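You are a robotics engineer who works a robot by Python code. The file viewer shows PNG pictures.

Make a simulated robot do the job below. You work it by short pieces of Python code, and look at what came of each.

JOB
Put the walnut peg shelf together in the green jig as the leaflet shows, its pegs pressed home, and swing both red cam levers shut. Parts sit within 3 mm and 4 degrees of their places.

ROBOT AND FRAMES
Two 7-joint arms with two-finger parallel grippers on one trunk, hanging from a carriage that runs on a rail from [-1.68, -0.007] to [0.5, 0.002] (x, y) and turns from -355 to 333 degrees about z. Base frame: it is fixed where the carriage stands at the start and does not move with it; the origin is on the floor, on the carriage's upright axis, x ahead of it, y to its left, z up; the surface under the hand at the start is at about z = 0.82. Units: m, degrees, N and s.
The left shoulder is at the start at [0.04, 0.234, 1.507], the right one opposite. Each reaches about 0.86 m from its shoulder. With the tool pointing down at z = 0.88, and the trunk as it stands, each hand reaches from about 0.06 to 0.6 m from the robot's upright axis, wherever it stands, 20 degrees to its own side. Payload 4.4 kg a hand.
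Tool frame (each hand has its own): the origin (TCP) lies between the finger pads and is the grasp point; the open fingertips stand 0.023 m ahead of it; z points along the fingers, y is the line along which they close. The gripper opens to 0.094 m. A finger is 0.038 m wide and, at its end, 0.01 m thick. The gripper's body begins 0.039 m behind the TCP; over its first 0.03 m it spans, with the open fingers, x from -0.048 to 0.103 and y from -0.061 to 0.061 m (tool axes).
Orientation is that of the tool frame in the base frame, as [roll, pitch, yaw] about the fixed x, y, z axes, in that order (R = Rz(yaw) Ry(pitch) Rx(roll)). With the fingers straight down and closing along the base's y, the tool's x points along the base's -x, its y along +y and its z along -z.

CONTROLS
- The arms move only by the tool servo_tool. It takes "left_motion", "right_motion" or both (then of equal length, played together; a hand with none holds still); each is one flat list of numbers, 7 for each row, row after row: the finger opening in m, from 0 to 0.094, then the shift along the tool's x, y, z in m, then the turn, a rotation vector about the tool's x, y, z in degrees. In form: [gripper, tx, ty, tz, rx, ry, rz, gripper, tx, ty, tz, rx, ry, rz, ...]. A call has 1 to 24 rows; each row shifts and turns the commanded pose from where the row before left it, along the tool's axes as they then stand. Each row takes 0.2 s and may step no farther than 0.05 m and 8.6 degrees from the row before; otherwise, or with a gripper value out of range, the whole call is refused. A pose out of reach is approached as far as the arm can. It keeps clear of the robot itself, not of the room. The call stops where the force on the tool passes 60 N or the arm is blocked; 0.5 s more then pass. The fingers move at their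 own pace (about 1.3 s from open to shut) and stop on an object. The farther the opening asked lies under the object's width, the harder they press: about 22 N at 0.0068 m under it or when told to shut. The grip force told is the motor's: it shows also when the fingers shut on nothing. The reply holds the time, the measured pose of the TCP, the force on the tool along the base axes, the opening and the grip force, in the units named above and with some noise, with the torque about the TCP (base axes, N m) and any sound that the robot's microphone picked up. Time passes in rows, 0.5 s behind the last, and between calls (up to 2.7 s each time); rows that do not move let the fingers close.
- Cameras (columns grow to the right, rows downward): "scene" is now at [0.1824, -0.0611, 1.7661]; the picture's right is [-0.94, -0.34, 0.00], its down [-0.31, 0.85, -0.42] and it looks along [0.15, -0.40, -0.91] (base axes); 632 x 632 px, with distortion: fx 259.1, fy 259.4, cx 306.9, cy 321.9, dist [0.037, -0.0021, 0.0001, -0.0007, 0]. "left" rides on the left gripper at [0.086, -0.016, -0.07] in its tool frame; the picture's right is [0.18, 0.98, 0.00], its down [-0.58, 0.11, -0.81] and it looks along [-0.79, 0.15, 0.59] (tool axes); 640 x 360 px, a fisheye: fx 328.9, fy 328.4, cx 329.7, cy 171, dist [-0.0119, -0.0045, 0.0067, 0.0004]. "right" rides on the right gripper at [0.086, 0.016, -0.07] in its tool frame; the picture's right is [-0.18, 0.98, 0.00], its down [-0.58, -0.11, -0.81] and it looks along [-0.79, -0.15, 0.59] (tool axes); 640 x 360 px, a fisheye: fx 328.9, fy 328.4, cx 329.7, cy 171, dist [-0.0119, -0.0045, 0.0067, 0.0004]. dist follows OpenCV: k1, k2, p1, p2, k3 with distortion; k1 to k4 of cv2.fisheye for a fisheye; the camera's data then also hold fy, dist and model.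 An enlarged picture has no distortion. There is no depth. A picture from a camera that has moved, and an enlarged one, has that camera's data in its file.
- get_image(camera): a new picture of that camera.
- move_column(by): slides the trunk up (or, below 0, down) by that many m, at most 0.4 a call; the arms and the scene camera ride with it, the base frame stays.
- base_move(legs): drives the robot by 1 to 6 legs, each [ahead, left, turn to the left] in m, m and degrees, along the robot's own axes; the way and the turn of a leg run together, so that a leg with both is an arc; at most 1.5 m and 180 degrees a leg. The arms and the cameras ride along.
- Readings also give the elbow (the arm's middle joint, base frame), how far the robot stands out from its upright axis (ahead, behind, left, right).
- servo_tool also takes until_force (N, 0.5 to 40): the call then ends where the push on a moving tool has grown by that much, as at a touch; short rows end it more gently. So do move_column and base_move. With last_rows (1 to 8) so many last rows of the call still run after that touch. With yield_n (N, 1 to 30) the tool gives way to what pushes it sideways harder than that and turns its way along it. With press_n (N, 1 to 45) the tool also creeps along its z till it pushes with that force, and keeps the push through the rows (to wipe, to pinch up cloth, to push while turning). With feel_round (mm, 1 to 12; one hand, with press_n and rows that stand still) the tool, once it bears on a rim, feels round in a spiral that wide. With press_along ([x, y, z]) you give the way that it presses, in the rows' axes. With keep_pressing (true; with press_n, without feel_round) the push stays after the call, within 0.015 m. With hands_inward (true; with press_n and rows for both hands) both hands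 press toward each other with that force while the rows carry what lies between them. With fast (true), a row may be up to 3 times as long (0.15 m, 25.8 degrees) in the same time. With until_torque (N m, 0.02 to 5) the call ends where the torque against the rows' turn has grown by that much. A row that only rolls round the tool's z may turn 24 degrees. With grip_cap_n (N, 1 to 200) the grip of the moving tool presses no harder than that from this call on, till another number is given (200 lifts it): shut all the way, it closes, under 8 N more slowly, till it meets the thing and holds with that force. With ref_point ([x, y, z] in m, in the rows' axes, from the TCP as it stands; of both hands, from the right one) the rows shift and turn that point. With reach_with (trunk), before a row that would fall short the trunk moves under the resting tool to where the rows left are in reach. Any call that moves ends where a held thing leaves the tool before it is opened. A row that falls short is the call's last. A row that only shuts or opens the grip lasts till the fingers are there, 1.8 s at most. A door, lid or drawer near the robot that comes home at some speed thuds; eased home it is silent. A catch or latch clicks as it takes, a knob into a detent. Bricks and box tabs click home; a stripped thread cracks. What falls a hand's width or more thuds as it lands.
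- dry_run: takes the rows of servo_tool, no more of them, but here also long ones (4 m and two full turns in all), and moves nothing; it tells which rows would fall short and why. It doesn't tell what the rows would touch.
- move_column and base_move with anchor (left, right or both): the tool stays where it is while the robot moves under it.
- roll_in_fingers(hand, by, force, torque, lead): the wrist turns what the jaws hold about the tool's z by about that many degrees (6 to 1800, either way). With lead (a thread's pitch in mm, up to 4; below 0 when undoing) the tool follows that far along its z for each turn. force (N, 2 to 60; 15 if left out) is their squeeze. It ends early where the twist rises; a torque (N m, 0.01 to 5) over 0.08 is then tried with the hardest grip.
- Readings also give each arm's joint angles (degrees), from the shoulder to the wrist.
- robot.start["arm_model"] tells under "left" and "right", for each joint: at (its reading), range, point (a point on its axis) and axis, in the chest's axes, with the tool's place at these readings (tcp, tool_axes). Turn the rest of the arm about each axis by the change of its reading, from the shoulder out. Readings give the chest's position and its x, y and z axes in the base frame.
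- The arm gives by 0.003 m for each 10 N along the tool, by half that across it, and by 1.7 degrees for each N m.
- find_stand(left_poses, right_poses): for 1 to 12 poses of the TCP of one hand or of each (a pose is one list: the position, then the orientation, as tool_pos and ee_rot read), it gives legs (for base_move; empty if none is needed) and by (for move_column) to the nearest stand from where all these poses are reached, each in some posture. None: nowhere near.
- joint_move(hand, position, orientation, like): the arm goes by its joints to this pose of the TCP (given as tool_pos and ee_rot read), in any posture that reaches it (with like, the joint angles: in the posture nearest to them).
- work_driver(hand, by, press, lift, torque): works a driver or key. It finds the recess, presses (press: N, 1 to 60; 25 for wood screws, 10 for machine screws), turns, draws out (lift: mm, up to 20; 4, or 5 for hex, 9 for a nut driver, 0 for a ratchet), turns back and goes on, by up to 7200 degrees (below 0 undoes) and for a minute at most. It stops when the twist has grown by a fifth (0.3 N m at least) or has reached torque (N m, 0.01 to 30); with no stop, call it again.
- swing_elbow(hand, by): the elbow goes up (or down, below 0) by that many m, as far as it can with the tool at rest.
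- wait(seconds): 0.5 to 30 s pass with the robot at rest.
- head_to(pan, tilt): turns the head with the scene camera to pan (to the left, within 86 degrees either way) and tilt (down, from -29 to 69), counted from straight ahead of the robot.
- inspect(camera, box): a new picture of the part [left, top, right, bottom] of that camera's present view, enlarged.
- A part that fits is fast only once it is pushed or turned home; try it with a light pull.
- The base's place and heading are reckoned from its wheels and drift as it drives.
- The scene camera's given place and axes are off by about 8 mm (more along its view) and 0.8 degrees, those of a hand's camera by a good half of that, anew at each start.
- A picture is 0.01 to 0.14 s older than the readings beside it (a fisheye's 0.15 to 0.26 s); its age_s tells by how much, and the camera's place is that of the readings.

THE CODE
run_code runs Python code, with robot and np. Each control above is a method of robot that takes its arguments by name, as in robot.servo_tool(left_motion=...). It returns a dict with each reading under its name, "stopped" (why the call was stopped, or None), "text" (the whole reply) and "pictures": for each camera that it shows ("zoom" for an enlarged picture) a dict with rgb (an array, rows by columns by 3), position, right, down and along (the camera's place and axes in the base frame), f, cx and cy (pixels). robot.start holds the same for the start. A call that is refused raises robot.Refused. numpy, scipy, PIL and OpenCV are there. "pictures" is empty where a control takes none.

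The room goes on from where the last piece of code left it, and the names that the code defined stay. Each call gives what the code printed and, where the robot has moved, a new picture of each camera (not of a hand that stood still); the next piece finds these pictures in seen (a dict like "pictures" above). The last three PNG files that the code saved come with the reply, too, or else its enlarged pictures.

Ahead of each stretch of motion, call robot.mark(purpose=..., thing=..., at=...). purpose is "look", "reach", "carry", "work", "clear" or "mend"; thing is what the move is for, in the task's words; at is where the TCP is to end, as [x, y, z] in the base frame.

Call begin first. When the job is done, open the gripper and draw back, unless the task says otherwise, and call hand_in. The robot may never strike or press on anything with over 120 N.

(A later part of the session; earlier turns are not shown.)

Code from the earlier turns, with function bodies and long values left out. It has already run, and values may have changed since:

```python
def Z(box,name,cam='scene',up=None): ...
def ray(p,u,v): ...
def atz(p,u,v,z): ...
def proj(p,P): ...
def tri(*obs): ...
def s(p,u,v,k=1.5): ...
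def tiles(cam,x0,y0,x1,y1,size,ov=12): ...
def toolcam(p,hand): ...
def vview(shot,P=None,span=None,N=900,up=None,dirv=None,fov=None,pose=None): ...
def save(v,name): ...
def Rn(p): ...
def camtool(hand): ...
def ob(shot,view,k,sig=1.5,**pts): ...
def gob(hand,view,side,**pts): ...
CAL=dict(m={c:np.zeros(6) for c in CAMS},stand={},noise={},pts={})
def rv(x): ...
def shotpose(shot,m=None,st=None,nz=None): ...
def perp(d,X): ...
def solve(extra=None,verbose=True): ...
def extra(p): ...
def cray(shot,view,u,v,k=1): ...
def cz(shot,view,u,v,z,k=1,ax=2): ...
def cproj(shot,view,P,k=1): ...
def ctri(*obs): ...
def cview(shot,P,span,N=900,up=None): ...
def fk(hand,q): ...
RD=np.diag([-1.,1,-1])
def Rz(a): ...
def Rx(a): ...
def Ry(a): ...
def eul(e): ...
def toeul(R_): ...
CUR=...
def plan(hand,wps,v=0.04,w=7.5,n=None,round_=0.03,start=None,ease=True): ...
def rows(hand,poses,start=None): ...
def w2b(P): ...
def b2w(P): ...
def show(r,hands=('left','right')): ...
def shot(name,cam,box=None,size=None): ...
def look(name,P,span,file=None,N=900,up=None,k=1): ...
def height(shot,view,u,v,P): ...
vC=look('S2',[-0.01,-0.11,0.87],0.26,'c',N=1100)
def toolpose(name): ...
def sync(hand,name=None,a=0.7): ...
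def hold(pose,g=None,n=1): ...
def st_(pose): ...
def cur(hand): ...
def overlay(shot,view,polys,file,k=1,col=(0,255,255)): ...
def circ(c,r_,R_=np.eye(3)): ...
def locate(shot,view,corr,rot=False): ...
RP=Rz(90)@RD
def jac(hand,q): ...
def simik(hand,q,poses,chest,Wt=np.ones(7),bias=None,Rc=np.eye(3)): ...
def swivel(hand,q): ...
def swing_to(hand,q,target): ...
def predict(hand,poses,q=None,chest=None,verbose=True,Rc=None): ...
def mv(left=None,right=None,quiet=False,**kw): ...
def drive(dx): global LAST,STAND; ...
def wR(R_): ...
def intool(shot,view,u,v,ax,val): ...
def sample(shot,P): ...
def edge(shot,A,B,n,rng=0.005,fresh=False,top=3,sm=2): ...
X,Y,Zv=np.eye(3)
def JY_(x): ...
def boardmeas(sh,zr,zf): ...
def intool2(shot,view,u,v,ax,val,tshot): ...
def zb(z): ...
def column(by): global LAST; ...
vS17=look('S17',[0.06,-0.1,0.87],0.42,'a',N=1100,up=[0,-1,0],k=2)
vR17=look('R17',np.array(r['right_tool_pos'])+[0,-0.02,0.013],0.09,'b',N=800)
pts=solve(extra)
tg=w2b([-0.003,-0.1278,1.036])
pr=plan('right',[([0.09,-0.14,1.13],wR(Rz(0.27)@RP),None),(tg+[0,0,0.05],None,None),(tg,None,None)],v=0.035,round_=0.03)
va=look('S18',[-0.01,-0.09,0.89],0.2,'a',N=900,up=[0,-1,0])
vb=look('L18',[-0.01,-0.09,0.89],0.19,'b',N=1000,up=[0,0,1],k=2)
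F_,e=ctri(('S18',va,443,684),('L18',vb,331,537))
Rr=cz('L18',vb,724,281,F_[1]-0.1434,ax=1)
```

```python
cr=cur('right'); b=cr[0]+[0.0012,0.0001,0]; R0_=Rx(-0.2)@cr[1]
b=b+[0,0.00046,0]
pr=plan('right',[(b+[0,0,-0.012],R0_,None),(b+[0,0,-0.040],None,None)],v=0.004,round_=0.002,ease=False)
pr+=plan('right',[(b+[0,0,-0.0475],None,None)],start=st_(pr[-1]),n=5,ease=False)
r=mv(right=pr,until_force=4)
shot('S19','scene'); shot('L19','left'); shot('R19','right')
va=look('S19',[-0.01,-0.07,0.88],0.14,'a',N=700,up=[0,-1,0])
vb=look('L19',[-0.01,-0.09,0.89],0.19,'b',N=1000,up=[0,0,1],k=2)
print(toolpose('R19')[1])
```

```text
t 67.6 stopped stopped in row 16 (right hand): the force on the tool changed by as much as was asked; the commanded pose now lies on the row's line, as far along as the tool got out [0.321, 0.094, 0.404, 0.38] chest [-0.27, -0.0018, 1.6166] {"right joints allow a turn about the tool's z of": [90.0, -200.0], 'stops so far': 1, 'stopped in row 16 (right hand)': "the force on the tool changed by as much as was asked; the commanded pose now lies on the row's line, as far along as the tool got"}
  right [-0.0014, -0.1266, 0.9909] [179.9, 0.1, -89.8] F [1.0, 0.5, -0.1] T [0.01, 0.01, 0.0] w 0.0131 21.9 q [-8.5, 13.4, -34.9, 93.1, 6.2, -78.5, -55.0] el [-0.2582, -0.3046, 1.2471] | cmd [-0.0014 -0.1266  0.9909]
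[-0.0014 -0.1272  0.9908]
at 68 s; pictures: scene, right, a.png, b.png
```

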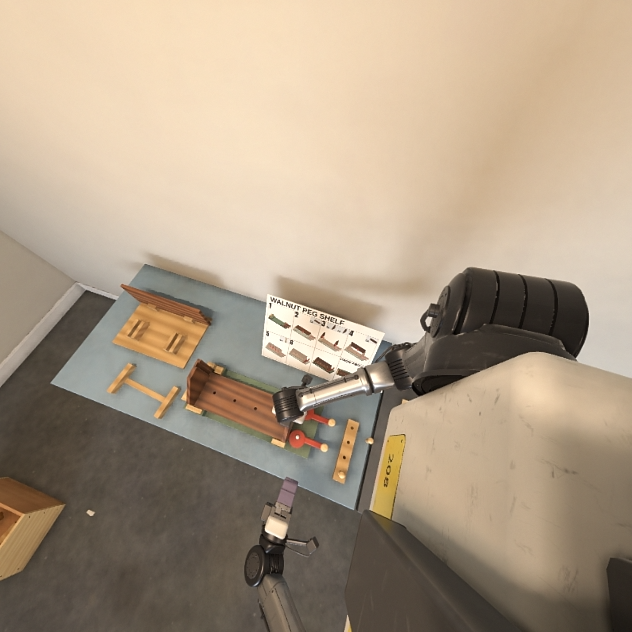

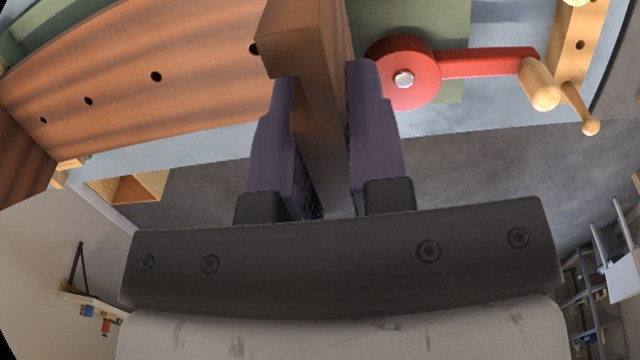

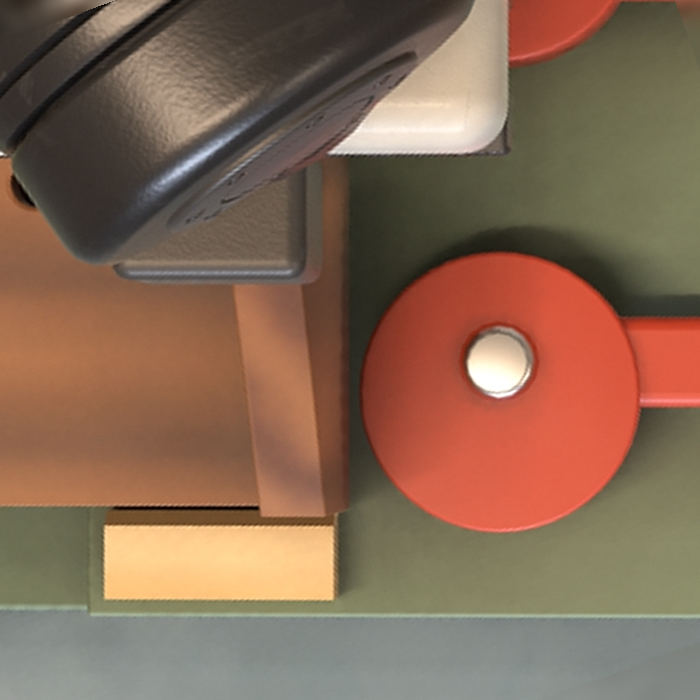

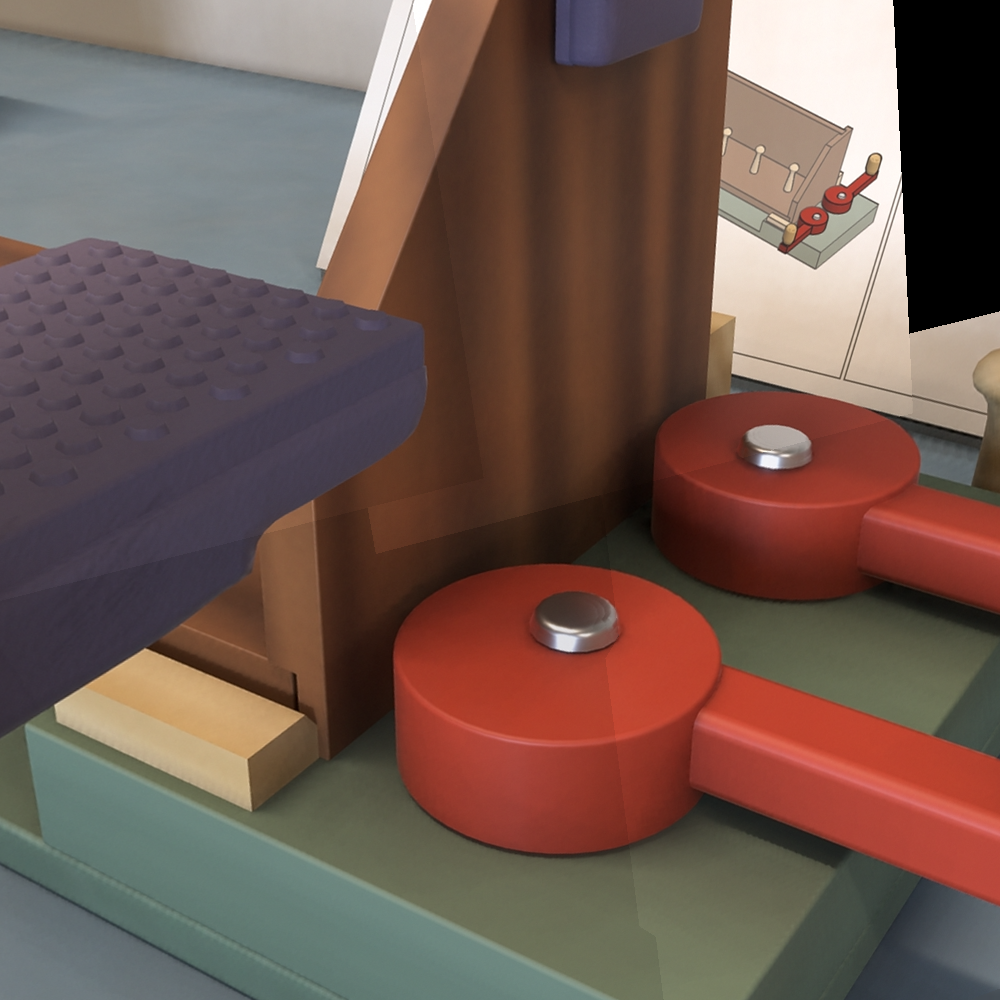

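```python
cr=cur('right')
pr=hold(cr,0.04,1)
pr+=plan('right',[(cr[0]+[0,0,0.062],None,0.04),([0.13,-0.2,1.075],wR(Rz(0.27)@RD),0.044)],start=st_(pr[-1]),v=0.03,round_=0.015)
Q,E,mg=predict('right',pr)
SC=np.mean([pts[n] for n in ('shNF','shNR','shFF','shFR')],0); print(SC,[pts[n] for n in ('shNF','shNR','shFF','shFR')])
for x0 in (0.22,0.25):
    s0=dict(p=pr[-1][0]+[x0+0.27,0,0],R=pr[-1][1],g=0.04)
    p2=plan('right',[(SC+[0,0,0.06],None,None),(SC+[0,0,-0.012],None,None),(SC+[0,0,0.04],None,None),([x0+0.40,-0.2,1.14],None,None)],start=s0)
    predict('right',p2,Q[-1],[x0,0,1.6166])
robot.mark(purpose='clear',thing='lever-end side in the green jig',at=[0.13,-0.2,1.075])
r=mv(right=pr)
shot('S20','scene'); shot('L20','left')
va=look('S20',[-0.0,-0.1,0.93],0.22,'a',N=800,up=[0,-1,0])
vb=look('L20',[-0.0,-0.11,0.95],0.2,'b',N=900,up=[0,0,1],k=2)
```

```text
right elbow ymin -0.313 zmin 1.241 end [-0.1969 -0.2035  1.2439] q [  0.  -5.  -1.  94.  -5. -94.  -0.] margin [ 57.  18. 112.  39. 157.  21. 117.] sw -3
[ 0.6604 -0.3548  0.9573] [array([ 0.4813, -0.3495,  0.9577]), array([ 0.4814, -0.3615,  0.9578]), array([ 0.8395, -0.3479,  0.9566]), array([ 0.8393, -0.3603,  0.9572])]
right elbow ymin -0.290 zmin 1.244 end [ 0.2982 -0.2025  1.2443] q [   1.   -5.   -1.  104.   -5. -106.   -0.] margin [ 67.  18. 138.  40. 158.   9. 160.] sw -3
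right elbow ymin -0.288 zmin 1.243 end [ 0.3282 -0.2026  1.2443] q [   1.   -5.   -1.  104.   -5. -106.   -0.] margin [ 67.  18. 138.  40. 157.   9. 160.] sw -3
t 72.7 stopped None out [0.446, 0.095, 0.405, 0.296] chest [-0.27, -0.0018, 1.6163] {"right joints allow a turn about the tool's z of": [20.0, -260.0], 'stops so far': 1}
  right [0.1282, -0.1982, 1.0764] [-179.6, 0.1, -179.9] F [-0.3, -0.2, -0.1] T [0.01, -0.03, -0.02] w 0.0427 0.1 q [0.0, -4.6, -1.3, 94.3, -5.0, -94.3, 0.5] el [-0.1981, -0.2056, 1.2445] | cmd [ 0.13  -0.2    1.075]
at 73 s; pictures: scene, right, a.png, b.png
```

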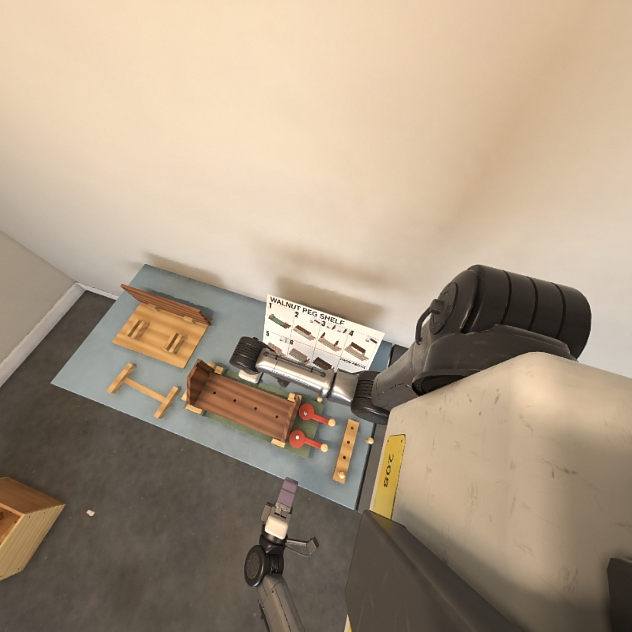

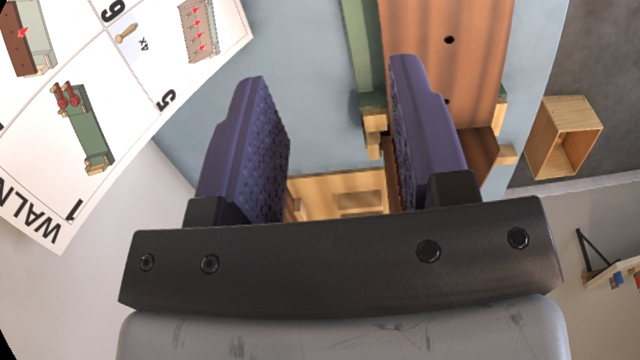

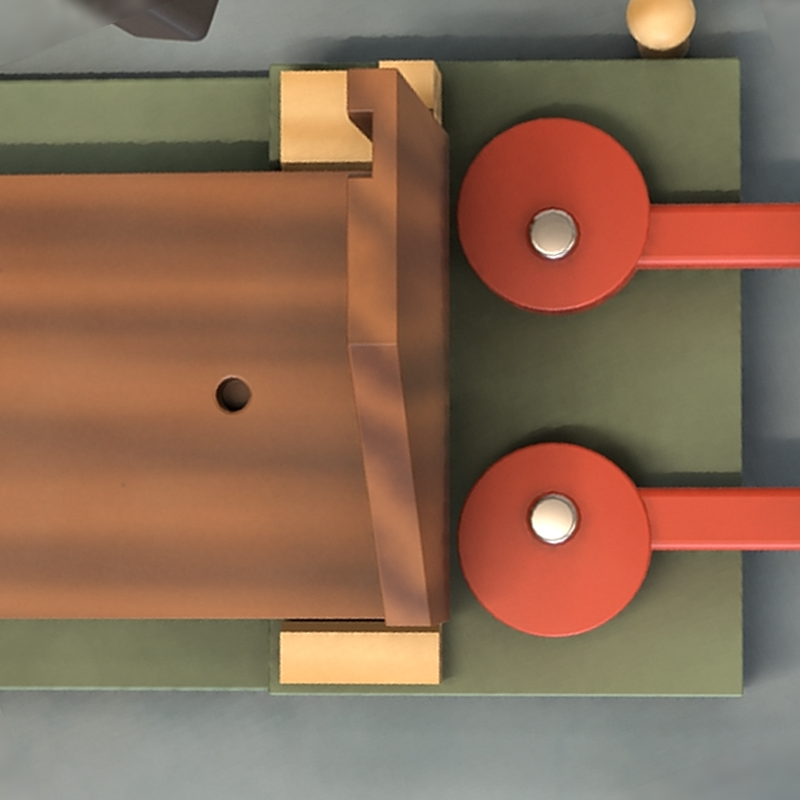

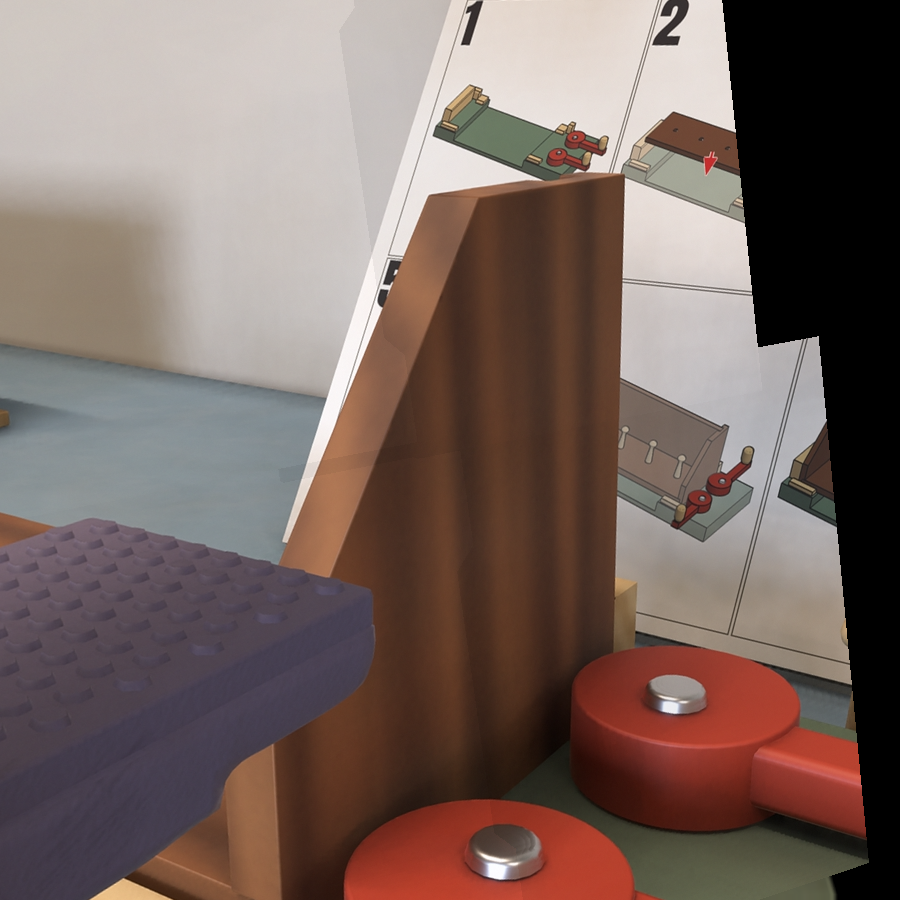

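```python
locate('S20',va,[(pts['piv2'],(553,519)),(pts['piv1'],(553,234)),(pts['jRF'],(742,696)),(pts['jRR'],(739,58)),(pts['jRFi'],(270,694)),(pts['rRo1'],(280,683)),(pts['rRo2'],(439,684))])
CP={n:cz('S20',va,u,v,1.006) for n,(u,v) in dict(ro=(396,69),ri=(347,70),d1b=(372,111),d2b=(372,178),fo=(397.5,344),fi=(349,345)).items()}; print(CP,cz('S20',va,448,622,0.86))
robot.mark(purpose='reach',thing='shelf board in the rack',at=[0.6604,-0.3548,0.944])
r=drive(0.51)
shot('S21','scene'); shot('R21','right')
va=look('S21',[0.6,-0.22,0.9],0.6,'a',N=1200,up=[0,-1,0],k=3)
```

```text
S20 shift mm [ 0.0913  0.2172 -1.0141] deg [0.0001 0.0026 0.0005] px [-1.  -0.4 -1.6 -0.4  1.1 -1.1  1.5  1.1  0.2 -0.9  0.2  1.  -0.4  0.7]
{'ro': array([-0.0056, -0.1805,  1.006 ]), 'ri': array([ 0.0069, -0.1803,  1.006 ]), 'd1b': array([ 0.0004, -0.1698,  1.006 ]), 'd2b': array([ 0.0003, -0.1528,  1.006 ]), 'fo': array([-0.0063, -0.1107,  1.006 ]), 'fi': array([ 0.006 , -0.1104,  1.006 ])} [-0.0083 -0.0371  0.86  ]
t 76.0 stopped None out [0.446, 0.095, 0.405, 0.296] chest [0.2423, 0.0004, 1.6159] {'stops so far': 1}
  left [0.4405, 0.0648, 1.0186] [-91.3, 0.3, -179.7] F [1.0, 0.0, 0.2] T [-0.01, 0.0, 0.03] w 0.0598 0.0 q [-12.2, 16.6, -30.5, 68.3, 117.8, -68.4, -43.8] el [0.2359, 0.3289, 1.2557] | cmd [0.4416 0.0651 1.0176]
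  right [0.6402, -0.1984, 1.075] [-179.5, 0.0, -180.0] F [-0.2, -0.4, -0.5] T [0.0, 0.03, 0.05] w 0.0427 0.1 q [0.0, -4.6, -1.3, 94.3, -5.0, -94.3, 0.5] el [0.3116, -0.203, 1.2459] | cmd [ 0.6417 -0.199   1.0746]
at 76 s; pictures: scene, right, left, a.png
```

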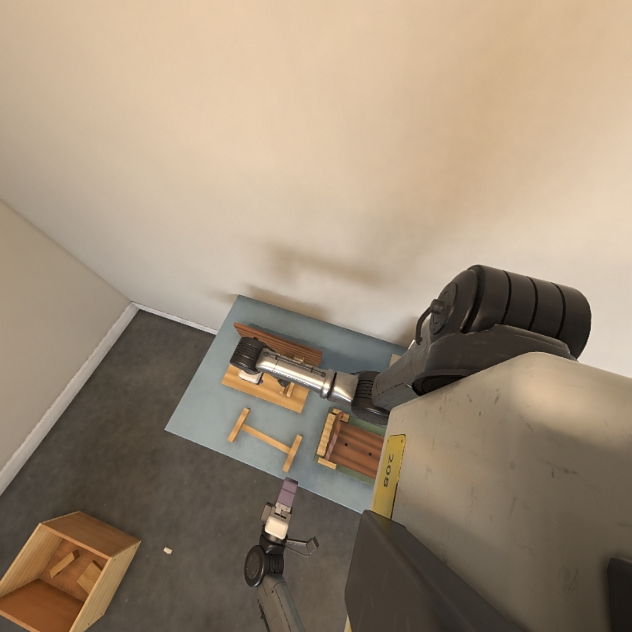

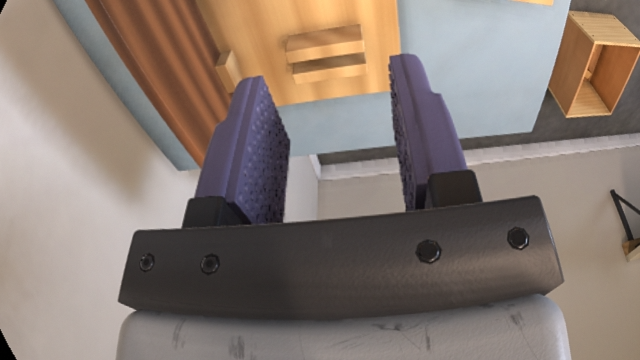

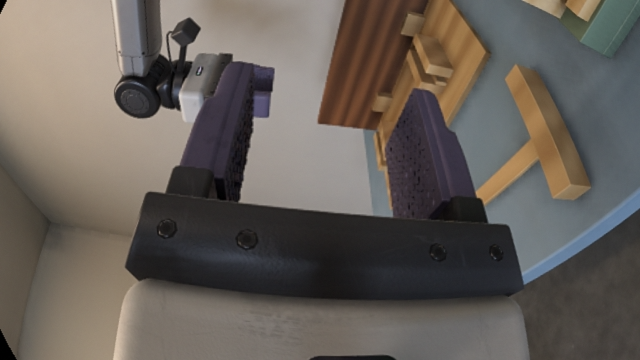

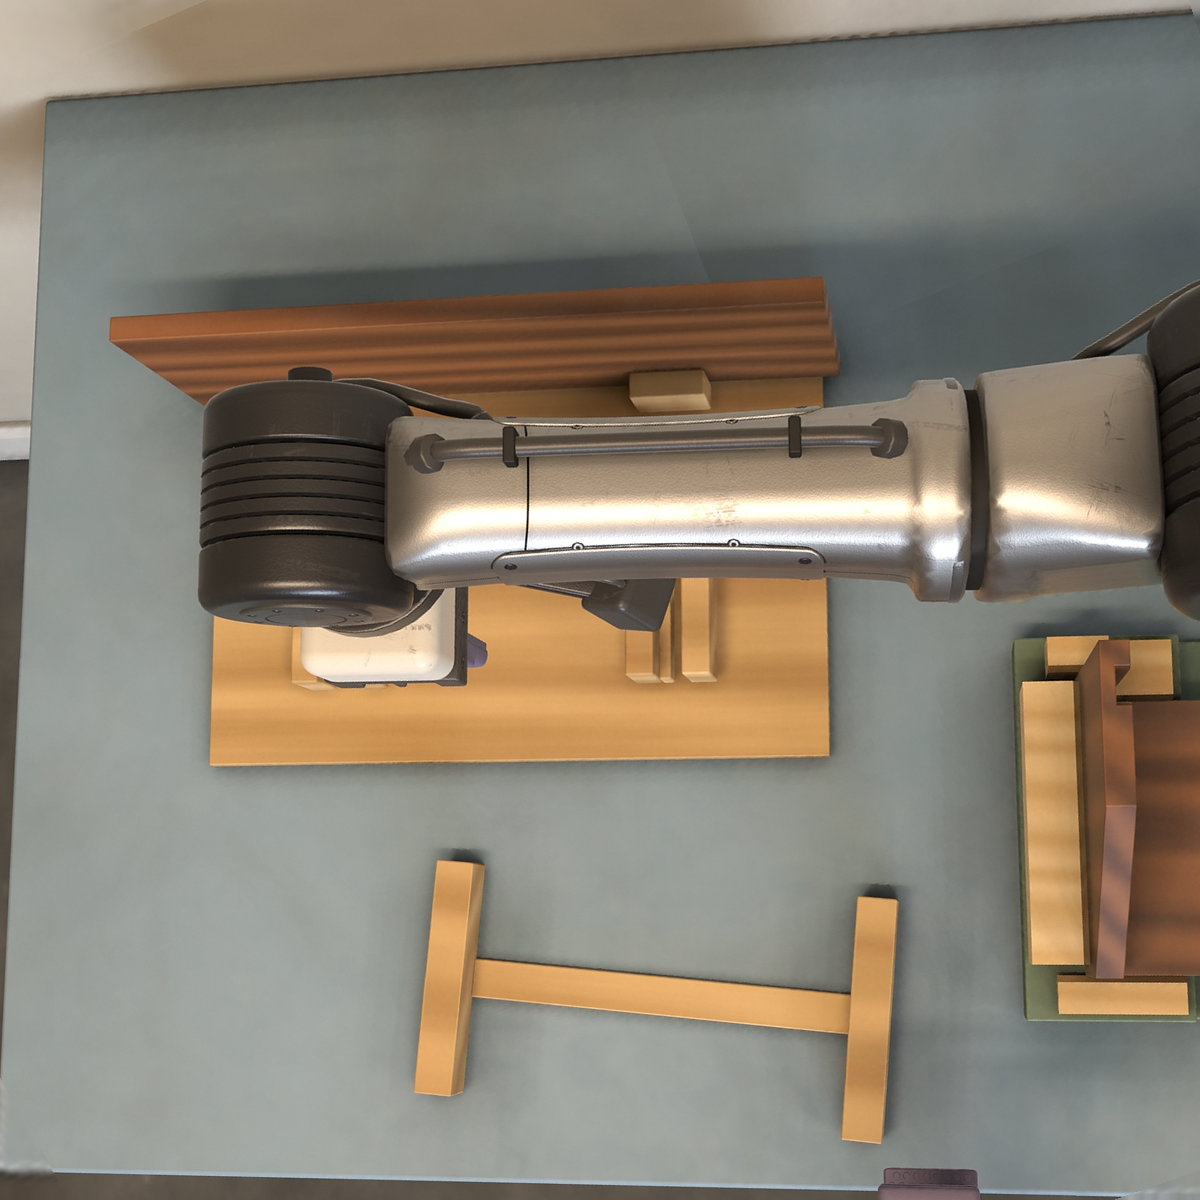

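```python
ob('S21',va,1,shFR=(111,317),shFF=(110,340),shNR=(822,277),shNF=(823,301),shNFb=(840,374),rkFF=(210,766),rkNF=(829,756),fTOF=(1032,964),fTOR=(1022,682),jLF=(1028,1020),jLR=(1014,638),pL1=(1048,636),rLo1=(1059,1013),rLo2=(1188,1015))
_n=dict(CAL['noise']); pts=solve(extra); CAL['noise']={**_n,**CAL['noise']}
print({n:cz('S21',va,u,v,1.006) for n,(u,v) in dict(ro=(1099,640),ri=(1129,639),fo=(1106,805),fi=(1136,805)).items()})
SC=np.mean([pts[n] for n in ('shNF','shNR','shFF','shFR')],0); print(SC,[pts[n] for n in ('shNF','shNR','shFF','shFR','shNFb')])
sync('right','R21',0.5)
gS=SC+[0,0,-0.014]; RSH=wR(Rz(0.25)@RD)
pr=plan('right',[(w2b(gS+[0,0,0.065]),RSH,0.044),(w2b(gS),None,None)],v=0.027,round_=0.02)
pr+=hold(pr[-1],0.0,2)
r=mv(right=pr)
assert r['stopped'] is None and 0.010<r['right_width']<0.015
shot('R22','right'); print(toolpose('R22'))
cr=cur('right')
pr=plan('right',[(cr[0]+[0,0,0.075],None,None),([0.635,-0.17,1.142],None,None)],v=0.03,round_=0.03)
predict('right',pr)
robot.mark(purpose='carry',thing='shelf board into the grooves of the sides',at=[0.179,-0.16,0.991])
r=mv(right=pr)
```

```text
scene [-1.7152  5.3766  8.4839] [ 0.0307 -0.5134 -0.0263] sd [0.8461 1.2614 1.3519] [0.0811 0.0487 0.0422]
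left [ 0.4622  2.978  -6.0893] [ 0.4968  0.228  -0.0352] sd [0.2748 0.4056 0.6376] [0.0541 0.0634 0.0501]
right [-1.3561  1.9231  3.6553] [-0.2413 -0.1242  0.0133] sd [0.2501 0.4112 0.5786] [0.0742 0.0603 0.0425]
stands {0: array([0., 0., 0.]), 1: array([ 0.0009,  0.0002, -0.0001]), 2: array([-0.0012,  0.0004, -0.0003]), 3: array([-0.0003, -0.0002,  0.0005]), 4: array([ 0.0006, -0.0004,  0.0003]), 5: array([-0.0008,  0.0004,  0.0002])} tp [0.0185 0.0476 0.0227]
rms 0.5235092720701395 0.308970897269674
outl []
{'ro': array([ 0.364 , -0.1789,  1.006 ]), 'ri': array([ 0.3516, -0.1791,  1.006 ]), 'fo': array([ 0.3636, -0.1091,  1.006 ]), 'fi': array([ 0.3514, -0.1091,  1.006 ])}
[ 0.6604 -0.3549  0.9574] [array([ 0.4813, -0.3496,  0.9576]), array([ 0.4814, -0.3616,  0.9578]), array([ 0.8395, -0.3481,  0.9567]), array([ 0.8392, -0.3603,  0.9573]), array([ 0.4814, -0.3492,  0.8293])]
t 79.6 stopped None out [0.467, 0.095, 0.405, 0.401] chest [0.2426, 0.0006, 1.6159] {'left_mean force': [-0.27, 0.18, 0.32], 'right_mean force': [-0.68, -0.19, 0.53], "right joints allow a turn about the tool's z of": [220.0, -190.0], 'stops so far': 1}
  right [0.6587, -0.3543, 0.9442] [-179.9, 0.0, -179.8] F [-2.3, 0.0, 0.9] T [0.02, -0.01, 0.09] w 0.013 22.6 q [10.2, 8.1, 7.3, 56.4, 7.0, -67.7, -12.0] el [0.3781, -0.2942, 1.2596] | cmd [ 0.6611 -0.3554  0.9434]
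(array([[-1.    , -0.002 ,  0.0024],
       [-0.002 ,  1.    , -0.0032],
       [-0.0024, -0.0032, -1.    ]]), array([ 0.6583, -0.3542,  0.944 ]))
right elbow ymin -0.293 zmin 1.242 end [ 0.3143 -0.1911  1.2442] q [   0.   -6.   -5.  105.   -6. -106.    3.] margin [ 66.  17. 139.  39. 157.   9. 160.] sw -1
t 82.5 stopped None out [0.439, 0.095, 0.405, 0.298] chest [0.2426, 0.0005, 1.6158] {"right joints allow a turn about the tool's z of": [10.0, -240.0], 'stops so far': 1}
  right [0.634, -0.1689, 1.1425] [-179.9, 0.0, -179.8] F [-0.4, 0.5, -4.1] T [0.0, 0.02, -0.01] w 0.013 22.0 q [-0.1, -6.4, -5.2, 105.6, -6.8, -106.0, 2.7] el [0.313, -0.1926, 1.2462] | cmd [ 0.635 -0.17   1.142]
at 82 s; pictures: scene, right
```

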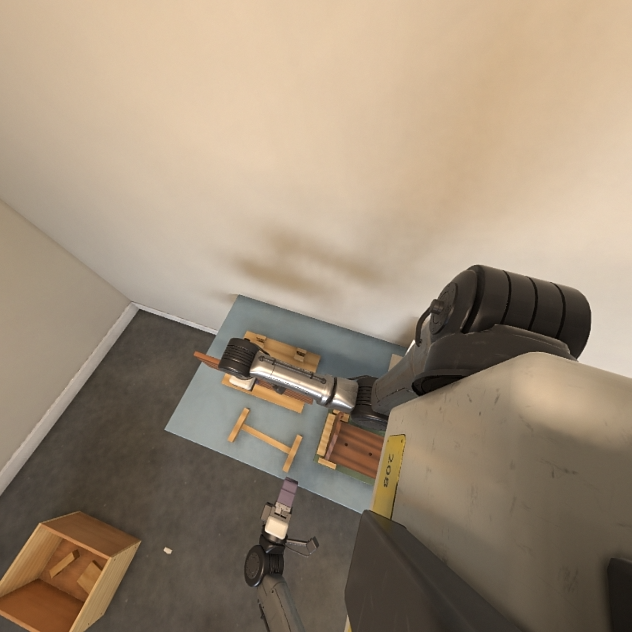

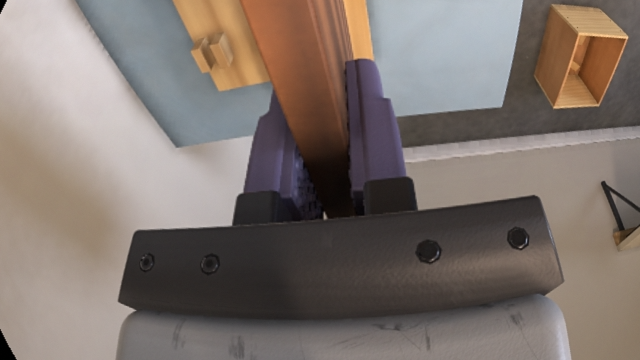

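```python
shot('L23','left'); shot('S23','scene'); shot('R23','right')
Rt,tt=toolpose('R23')
def shelfbox(Rt,tt,dx=-0.002,zb=0.1152,L=0.358,H=0.129,T=0.013):
    c=lambda i,j,k: tt+Rt@np.array([dx+i*L/2,j*T/2,zb-k*H])
    return [[c(-1,1,0),c(1,1,0),c(1,1,1),c(-1,1,1),c(-1,1,0)],[c(1,1,0),c(1,-1,0),c(1,-1,1),c(1,1,1)]]
v=look('L23',tt+[-0.02,0,-0.07],0.36,None,N=900,up=[0,0,1],k=2); overlay('L23',v,shelfbox(Rt,tt),'a')
```

```text
at 82 s; pictures: a.png
```

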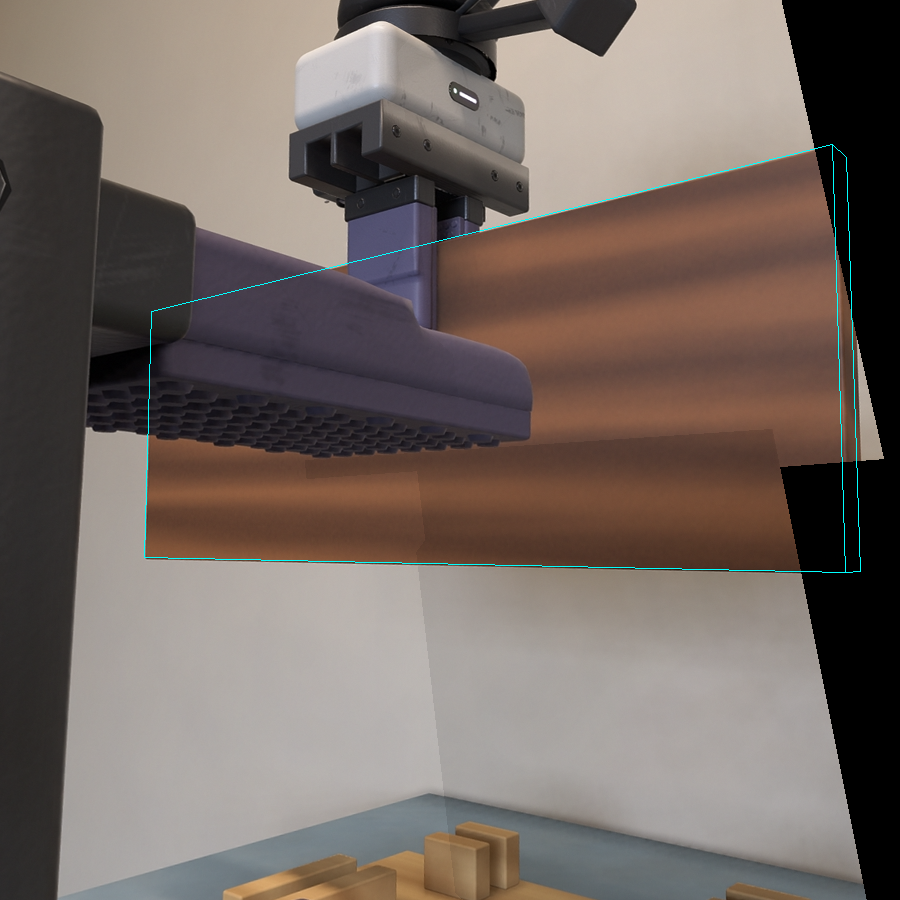

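```python
r=drive(-0.51)
shot('S24','scene'); shot('L24','left'); shot('R24','right')
va=look('S24',[0.13,-0.12,0.93],0.56,'a',N=1300,up=[0,-1,0],k=3)
vb=look('L24',[0.02,-0.14,0.97],0.25,'b',N=900,up=[0,0,1],k=2)
vc=look('L24',[0.33,-0.14,1.0],0.16,'c',N=900,up=[0,0,1],k=2)
```

```text
t 85.7 stopped None out [0.439, 0.095, 0.405, 0.298] chest [-0.2638, -0.0006, 1.6176] {'stops so far': 1}
  left [-0.0659, 0.0643, 1.0168] [-91.3, 0.3, 180.0] F [1.3, 0.1, 0.5] T [0.01, 0.01, 0.05] w 0.0598 0.1 q [-12.2, 16.6, -30.5, 68.4, 117.8, -68.4, -43.7] el [-0.2669, 0.3243, 1.2563] | cmd [-0.0646  0.0634  1.0194]
  right [0.1257, -0.1731, 1.1431] [-179.8, 0.0, -180.0] F [1.2, 0.0, -3.8] T [0.01, 0.0, 0.01] w 0.013 22.1 q [-0.1, -6.4, -5.2, 105.6, -6.8, -105.9, 2.7] el [-0.1958, -0.1916, 1.2449] | cmd [ 0.1281 -0.1723  1.1438]
at 86 s; pictures: scene, right, left, a.png, b.png, c.png
```

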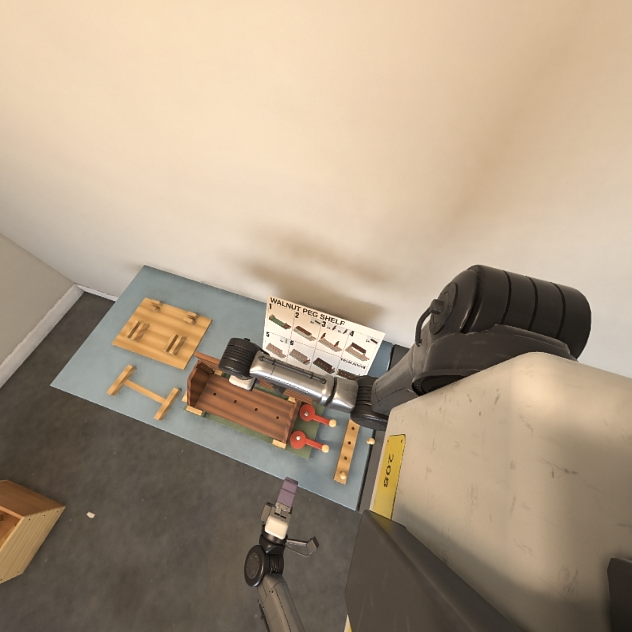

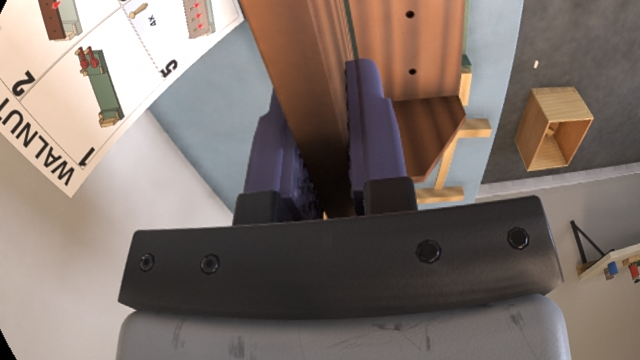

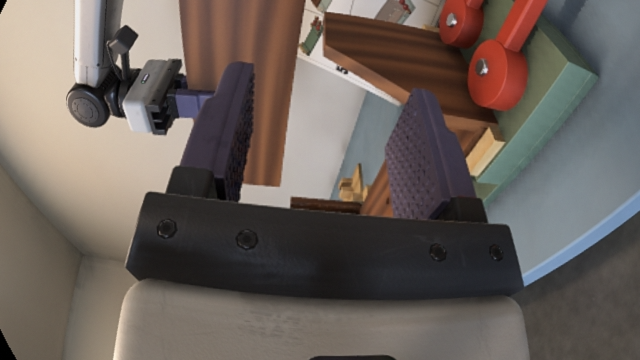

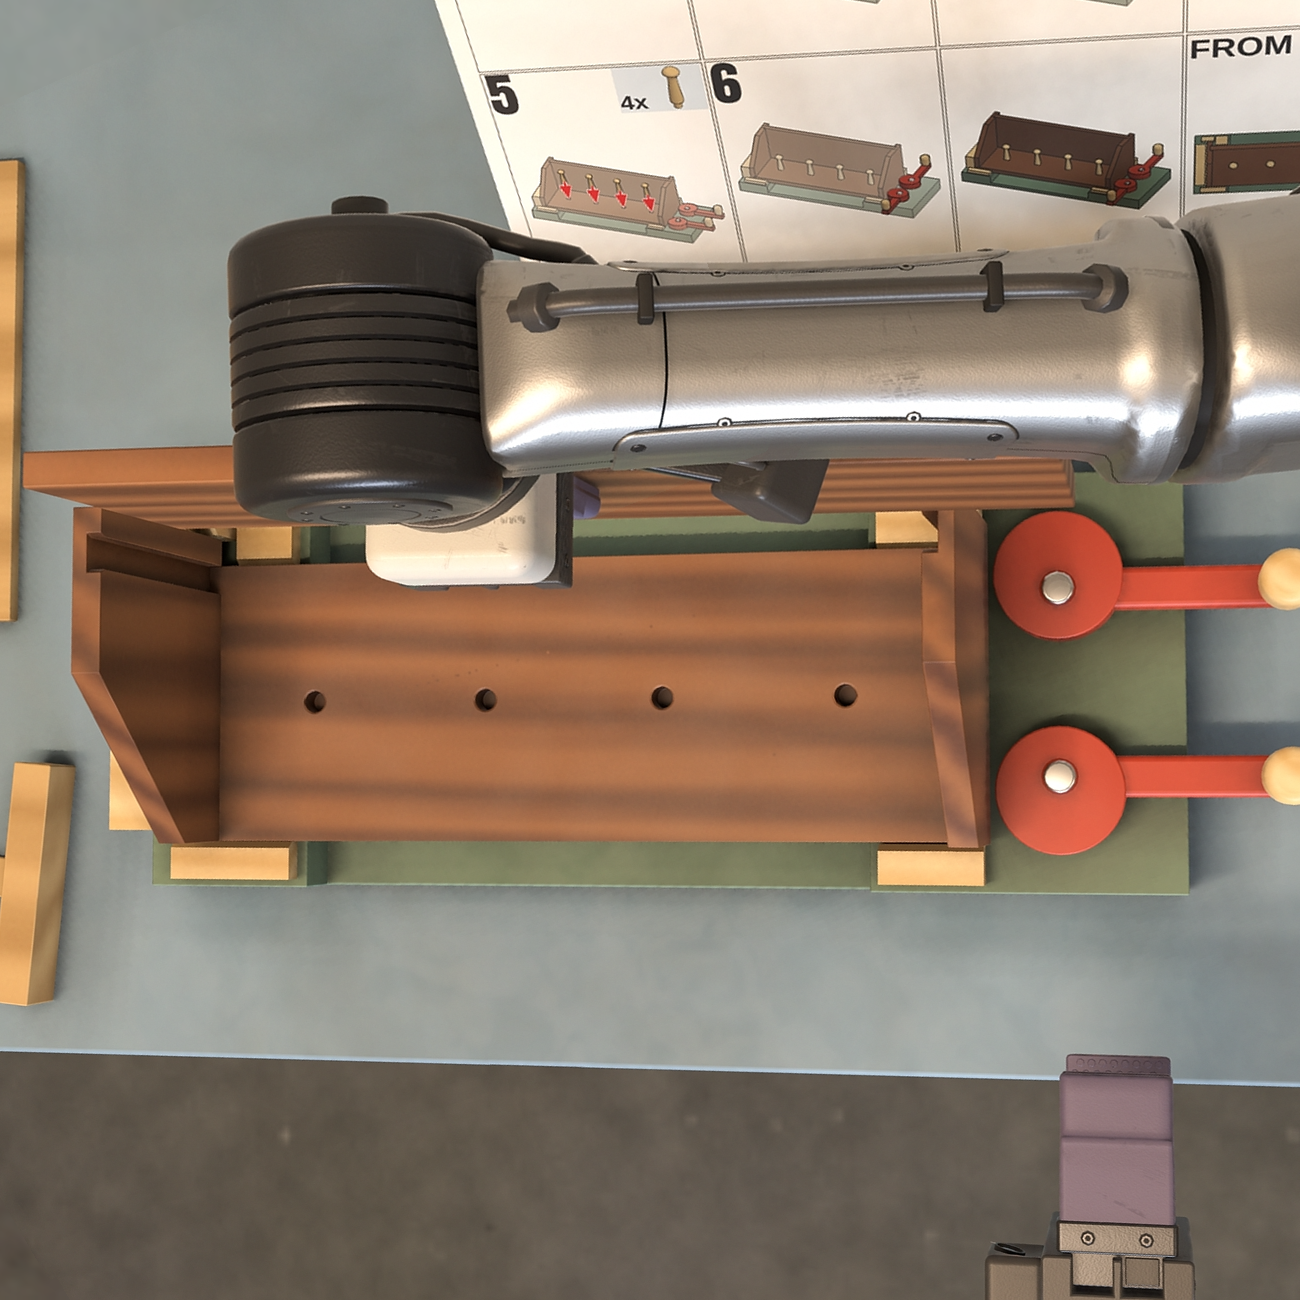

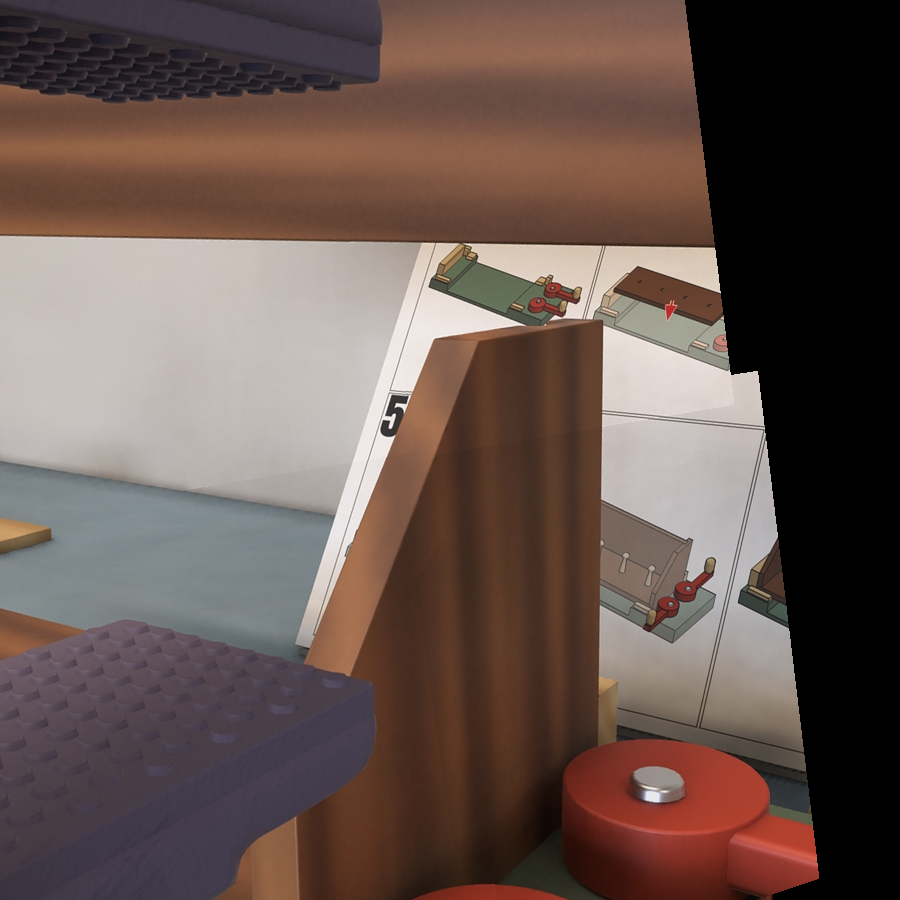

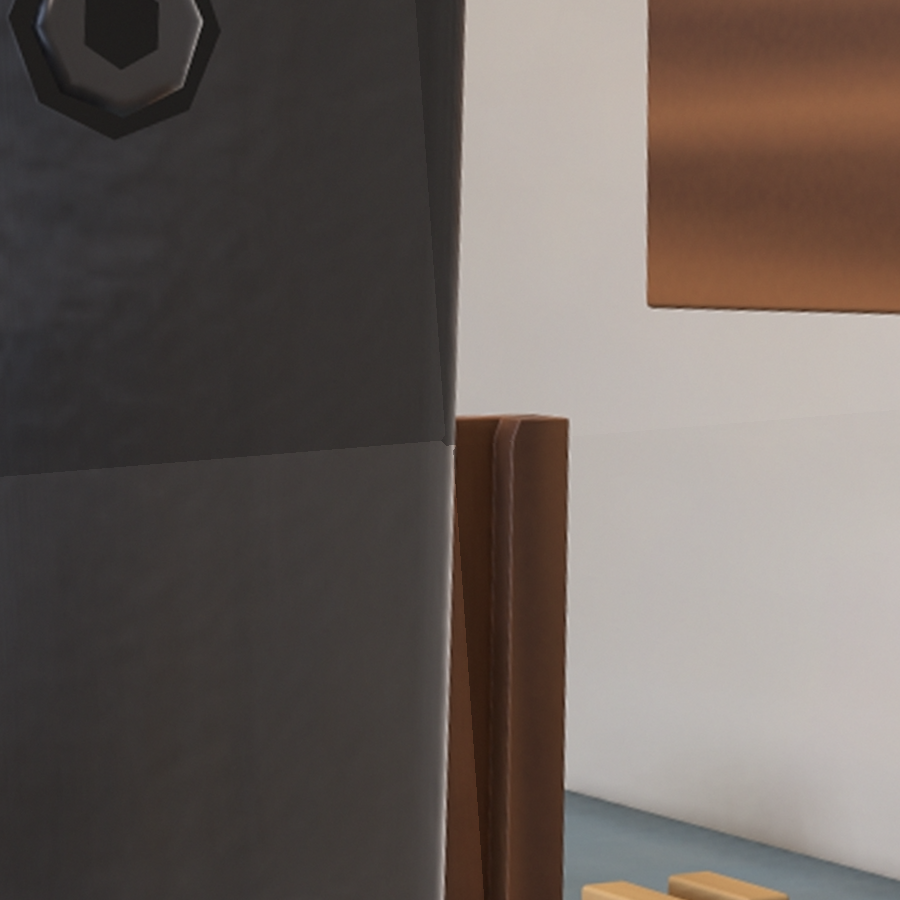

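```python
ob('S24',va,1,fTOF=(109,829),jLF=(152,884),rLo1=(171,877),rLo2=(288,879),jLFi=(307,885),jRFi=(871,892),rRo1=(877,884),rRo2=(985,885),jRF=(1189,894),piv1=(1058,587),piv2=(1060,776),k1=(314.5,701),lfx1=(703,61),lfx2=(938,47),lfl=(481,73))
ob('L24',vb,1,piv1=(657,776),pR1=(618,680),lfb2=(698,727),lfx2=(764,428),lfl=(390,392),lfA=(297,646),rkNR=(51,528))
_n=dict(CAL['noise']); pts=solve(extra); CAL['noise']={**_n,**CAL['noise']}; print(CAL['noise']['L24'])
print('cam top',ctri(('S24',va,955,661),('L24',vb,475,340)),'fence top',ctri(('S24',va,101,508),('L24',vc,569,419)))
print({n:cz('S24',va,u,v,1.0055) for n,(u,v) in dict(d1=(87,533),d2=(87,573),c2=(938,552)).items()})
Rt,tt=toolpose('R24'); print(Rt,tt); print(np.array(shelfbox(Rt,tt)[0]))
print('far top',cz('S24',va,23,487,tt[2]+0.0138),cz('S24',va,25,452,tt[2]+0.0138),'near bot',cz('S24',va,1075,507,tt[2]-0.1152),'far bot',cz('L24',vc,647,306,-0.1665,ax=1))
```

```text
scene [-1.7553  5.378   8.6914] [ 0.0297 -0.5051 -0.0146] sd [0.8309 1.2333 1.2622] [0.0795 0.0464 0.0396]
left [ 0.5439  3.0222 -6.0074] [ 0.5214  0.1832 -0.016 ] sd [0.2682 0.381  0.6059] [0.0496 0.0582 0.0487]
right [-1.3485  1.9723  3.7361] [-0.2112 -0.1347  0.0162] sd [0.2473 0.3869 0.5472] [0.0717 0.058  0.0422]
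stands {0: array([0., 0., 0.]), 1: array([ 0.001 ,  0.0003, -0.0001]), 2: array([-0.0013,  0.0003, -0.0004]), 3: array([-0.0003, -0.0002,  0.0005]), 4: array([ 0.0006, -0.0003,  0.0002]), 5: array([-0.0009,  0.0002,  0.0003]), 6: array([ 0.0007, -0.0007,  0.0004])} tp [0.0185 0.0475 0.0228]
rms 0.532738105072002 0.3154876732048279
outl []
[-0.      0.0001  0.0004 -0.0002 -0.0004 -0.0002]
cam top (array([-0.0054, -0.1105,  1.0052]), array([0.0005, 0.0005])) fence top (array([ 0.3517, -0.1786,  1.0047]), array([0.0002, 0.0002]))
{'d1': array([ 0.3576, -0.1679,  1.0055]), 'd2': array([ 0.3573, -0.151 ,  1.0055]), 'c2': array([ 0.0005, -0.1529,  1.0055])}
[[-1.     -0.      0.0021]
 [-0.0001  1.     -0.0019]
 [-0.0021 -0.0019 -1.    ]] [ 0.1261 -0.1734  1.1431]
[[ 0.3073 -0.1671  1.0283]
 [-0.0507 -0.1671  1.0275]
 [-0.0509 -0.1669  1.1565]
 [ 0.307  -0.1668  1.1573]
 [ 0.3073 -0.1671  1.0283]]
far top [ 0.3052 -0.1661  1.1569] [ 0.3047 -0.1784  1.1569] near bot [-0.0524 -0.1664  1.0279] far bot [ 0.3066 -0.1665  1.0267]
at 86 s; pictures: none, as the robot has not moved
```

```python
sync('right','R24',0.0)
cr=cur('right'); B0=np.array([0.1266,-0.1727,1.0273]); off=tt-B0; bias=cr[0]-tt
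def shelfpose(B,pitch,yaw=0.24):
    Q=Rz(yaw)@Ry(pitch); return (np.array(B)+Q@off+bias*0.5,Q@cr[1],None)
print(bias)
pr=plan('right',[shelfpose([0.1825,-0.1604,1.022],-1.2),shelfpose([0.1825,-0.1604,1.013],-1.2)],v=0.012,round_=0.006)
r=mv(right=pr)
shot('S25','scene'); shot('L25','left'); shot('R25','right')
va=look('S25',[0.18,-0.13,0.98],0.48,'a',N=1300,up=[0,-1,0],k=3)
vb=look('L25',[0.01,-0.15,1.0],0.09,'b',N=700,up=[0,0,1])
vc=look('L25',[0.35,-0.16,1.0],0.09,'c',N=700,up=[0,0,1])
print(toolpose('R25'))
```

```text
[0.002  0.0011 0.0007]
t 87.6 stopped None out [0.491, 0.095, 0.405, 0.298] chest [-0.2642, -0.0007, 1.6176] {"right joints allow a turn about the tool's z of": [10.0, -230.0], 'stops so far': 1}
  right [0.178, -0.1607, 1.1255] [-179.8, 1.4, 179.9] F [0.2, 0.5, -3.4] T [0.01, 0.01, -0.01] w 0.013 21.8 q [7.0, -7.3, -5.1, 94.3, -7.0, -100.7, 3.9] el [-0.1498, -0.1858, 1.2539] | cmd [ 0.1806 -0.1605  1.1291]
(array([[-0.9997, -0.0002,  0.0234],
       [-0.0002,  1.    , -0.0029],
       [-0.0234, -0.0029, -0.9997]]), array([ 0.1783, -0.1607,  1.1265]))
at 88 s; pictures: scene, right, a.png, b.png, c.png
```

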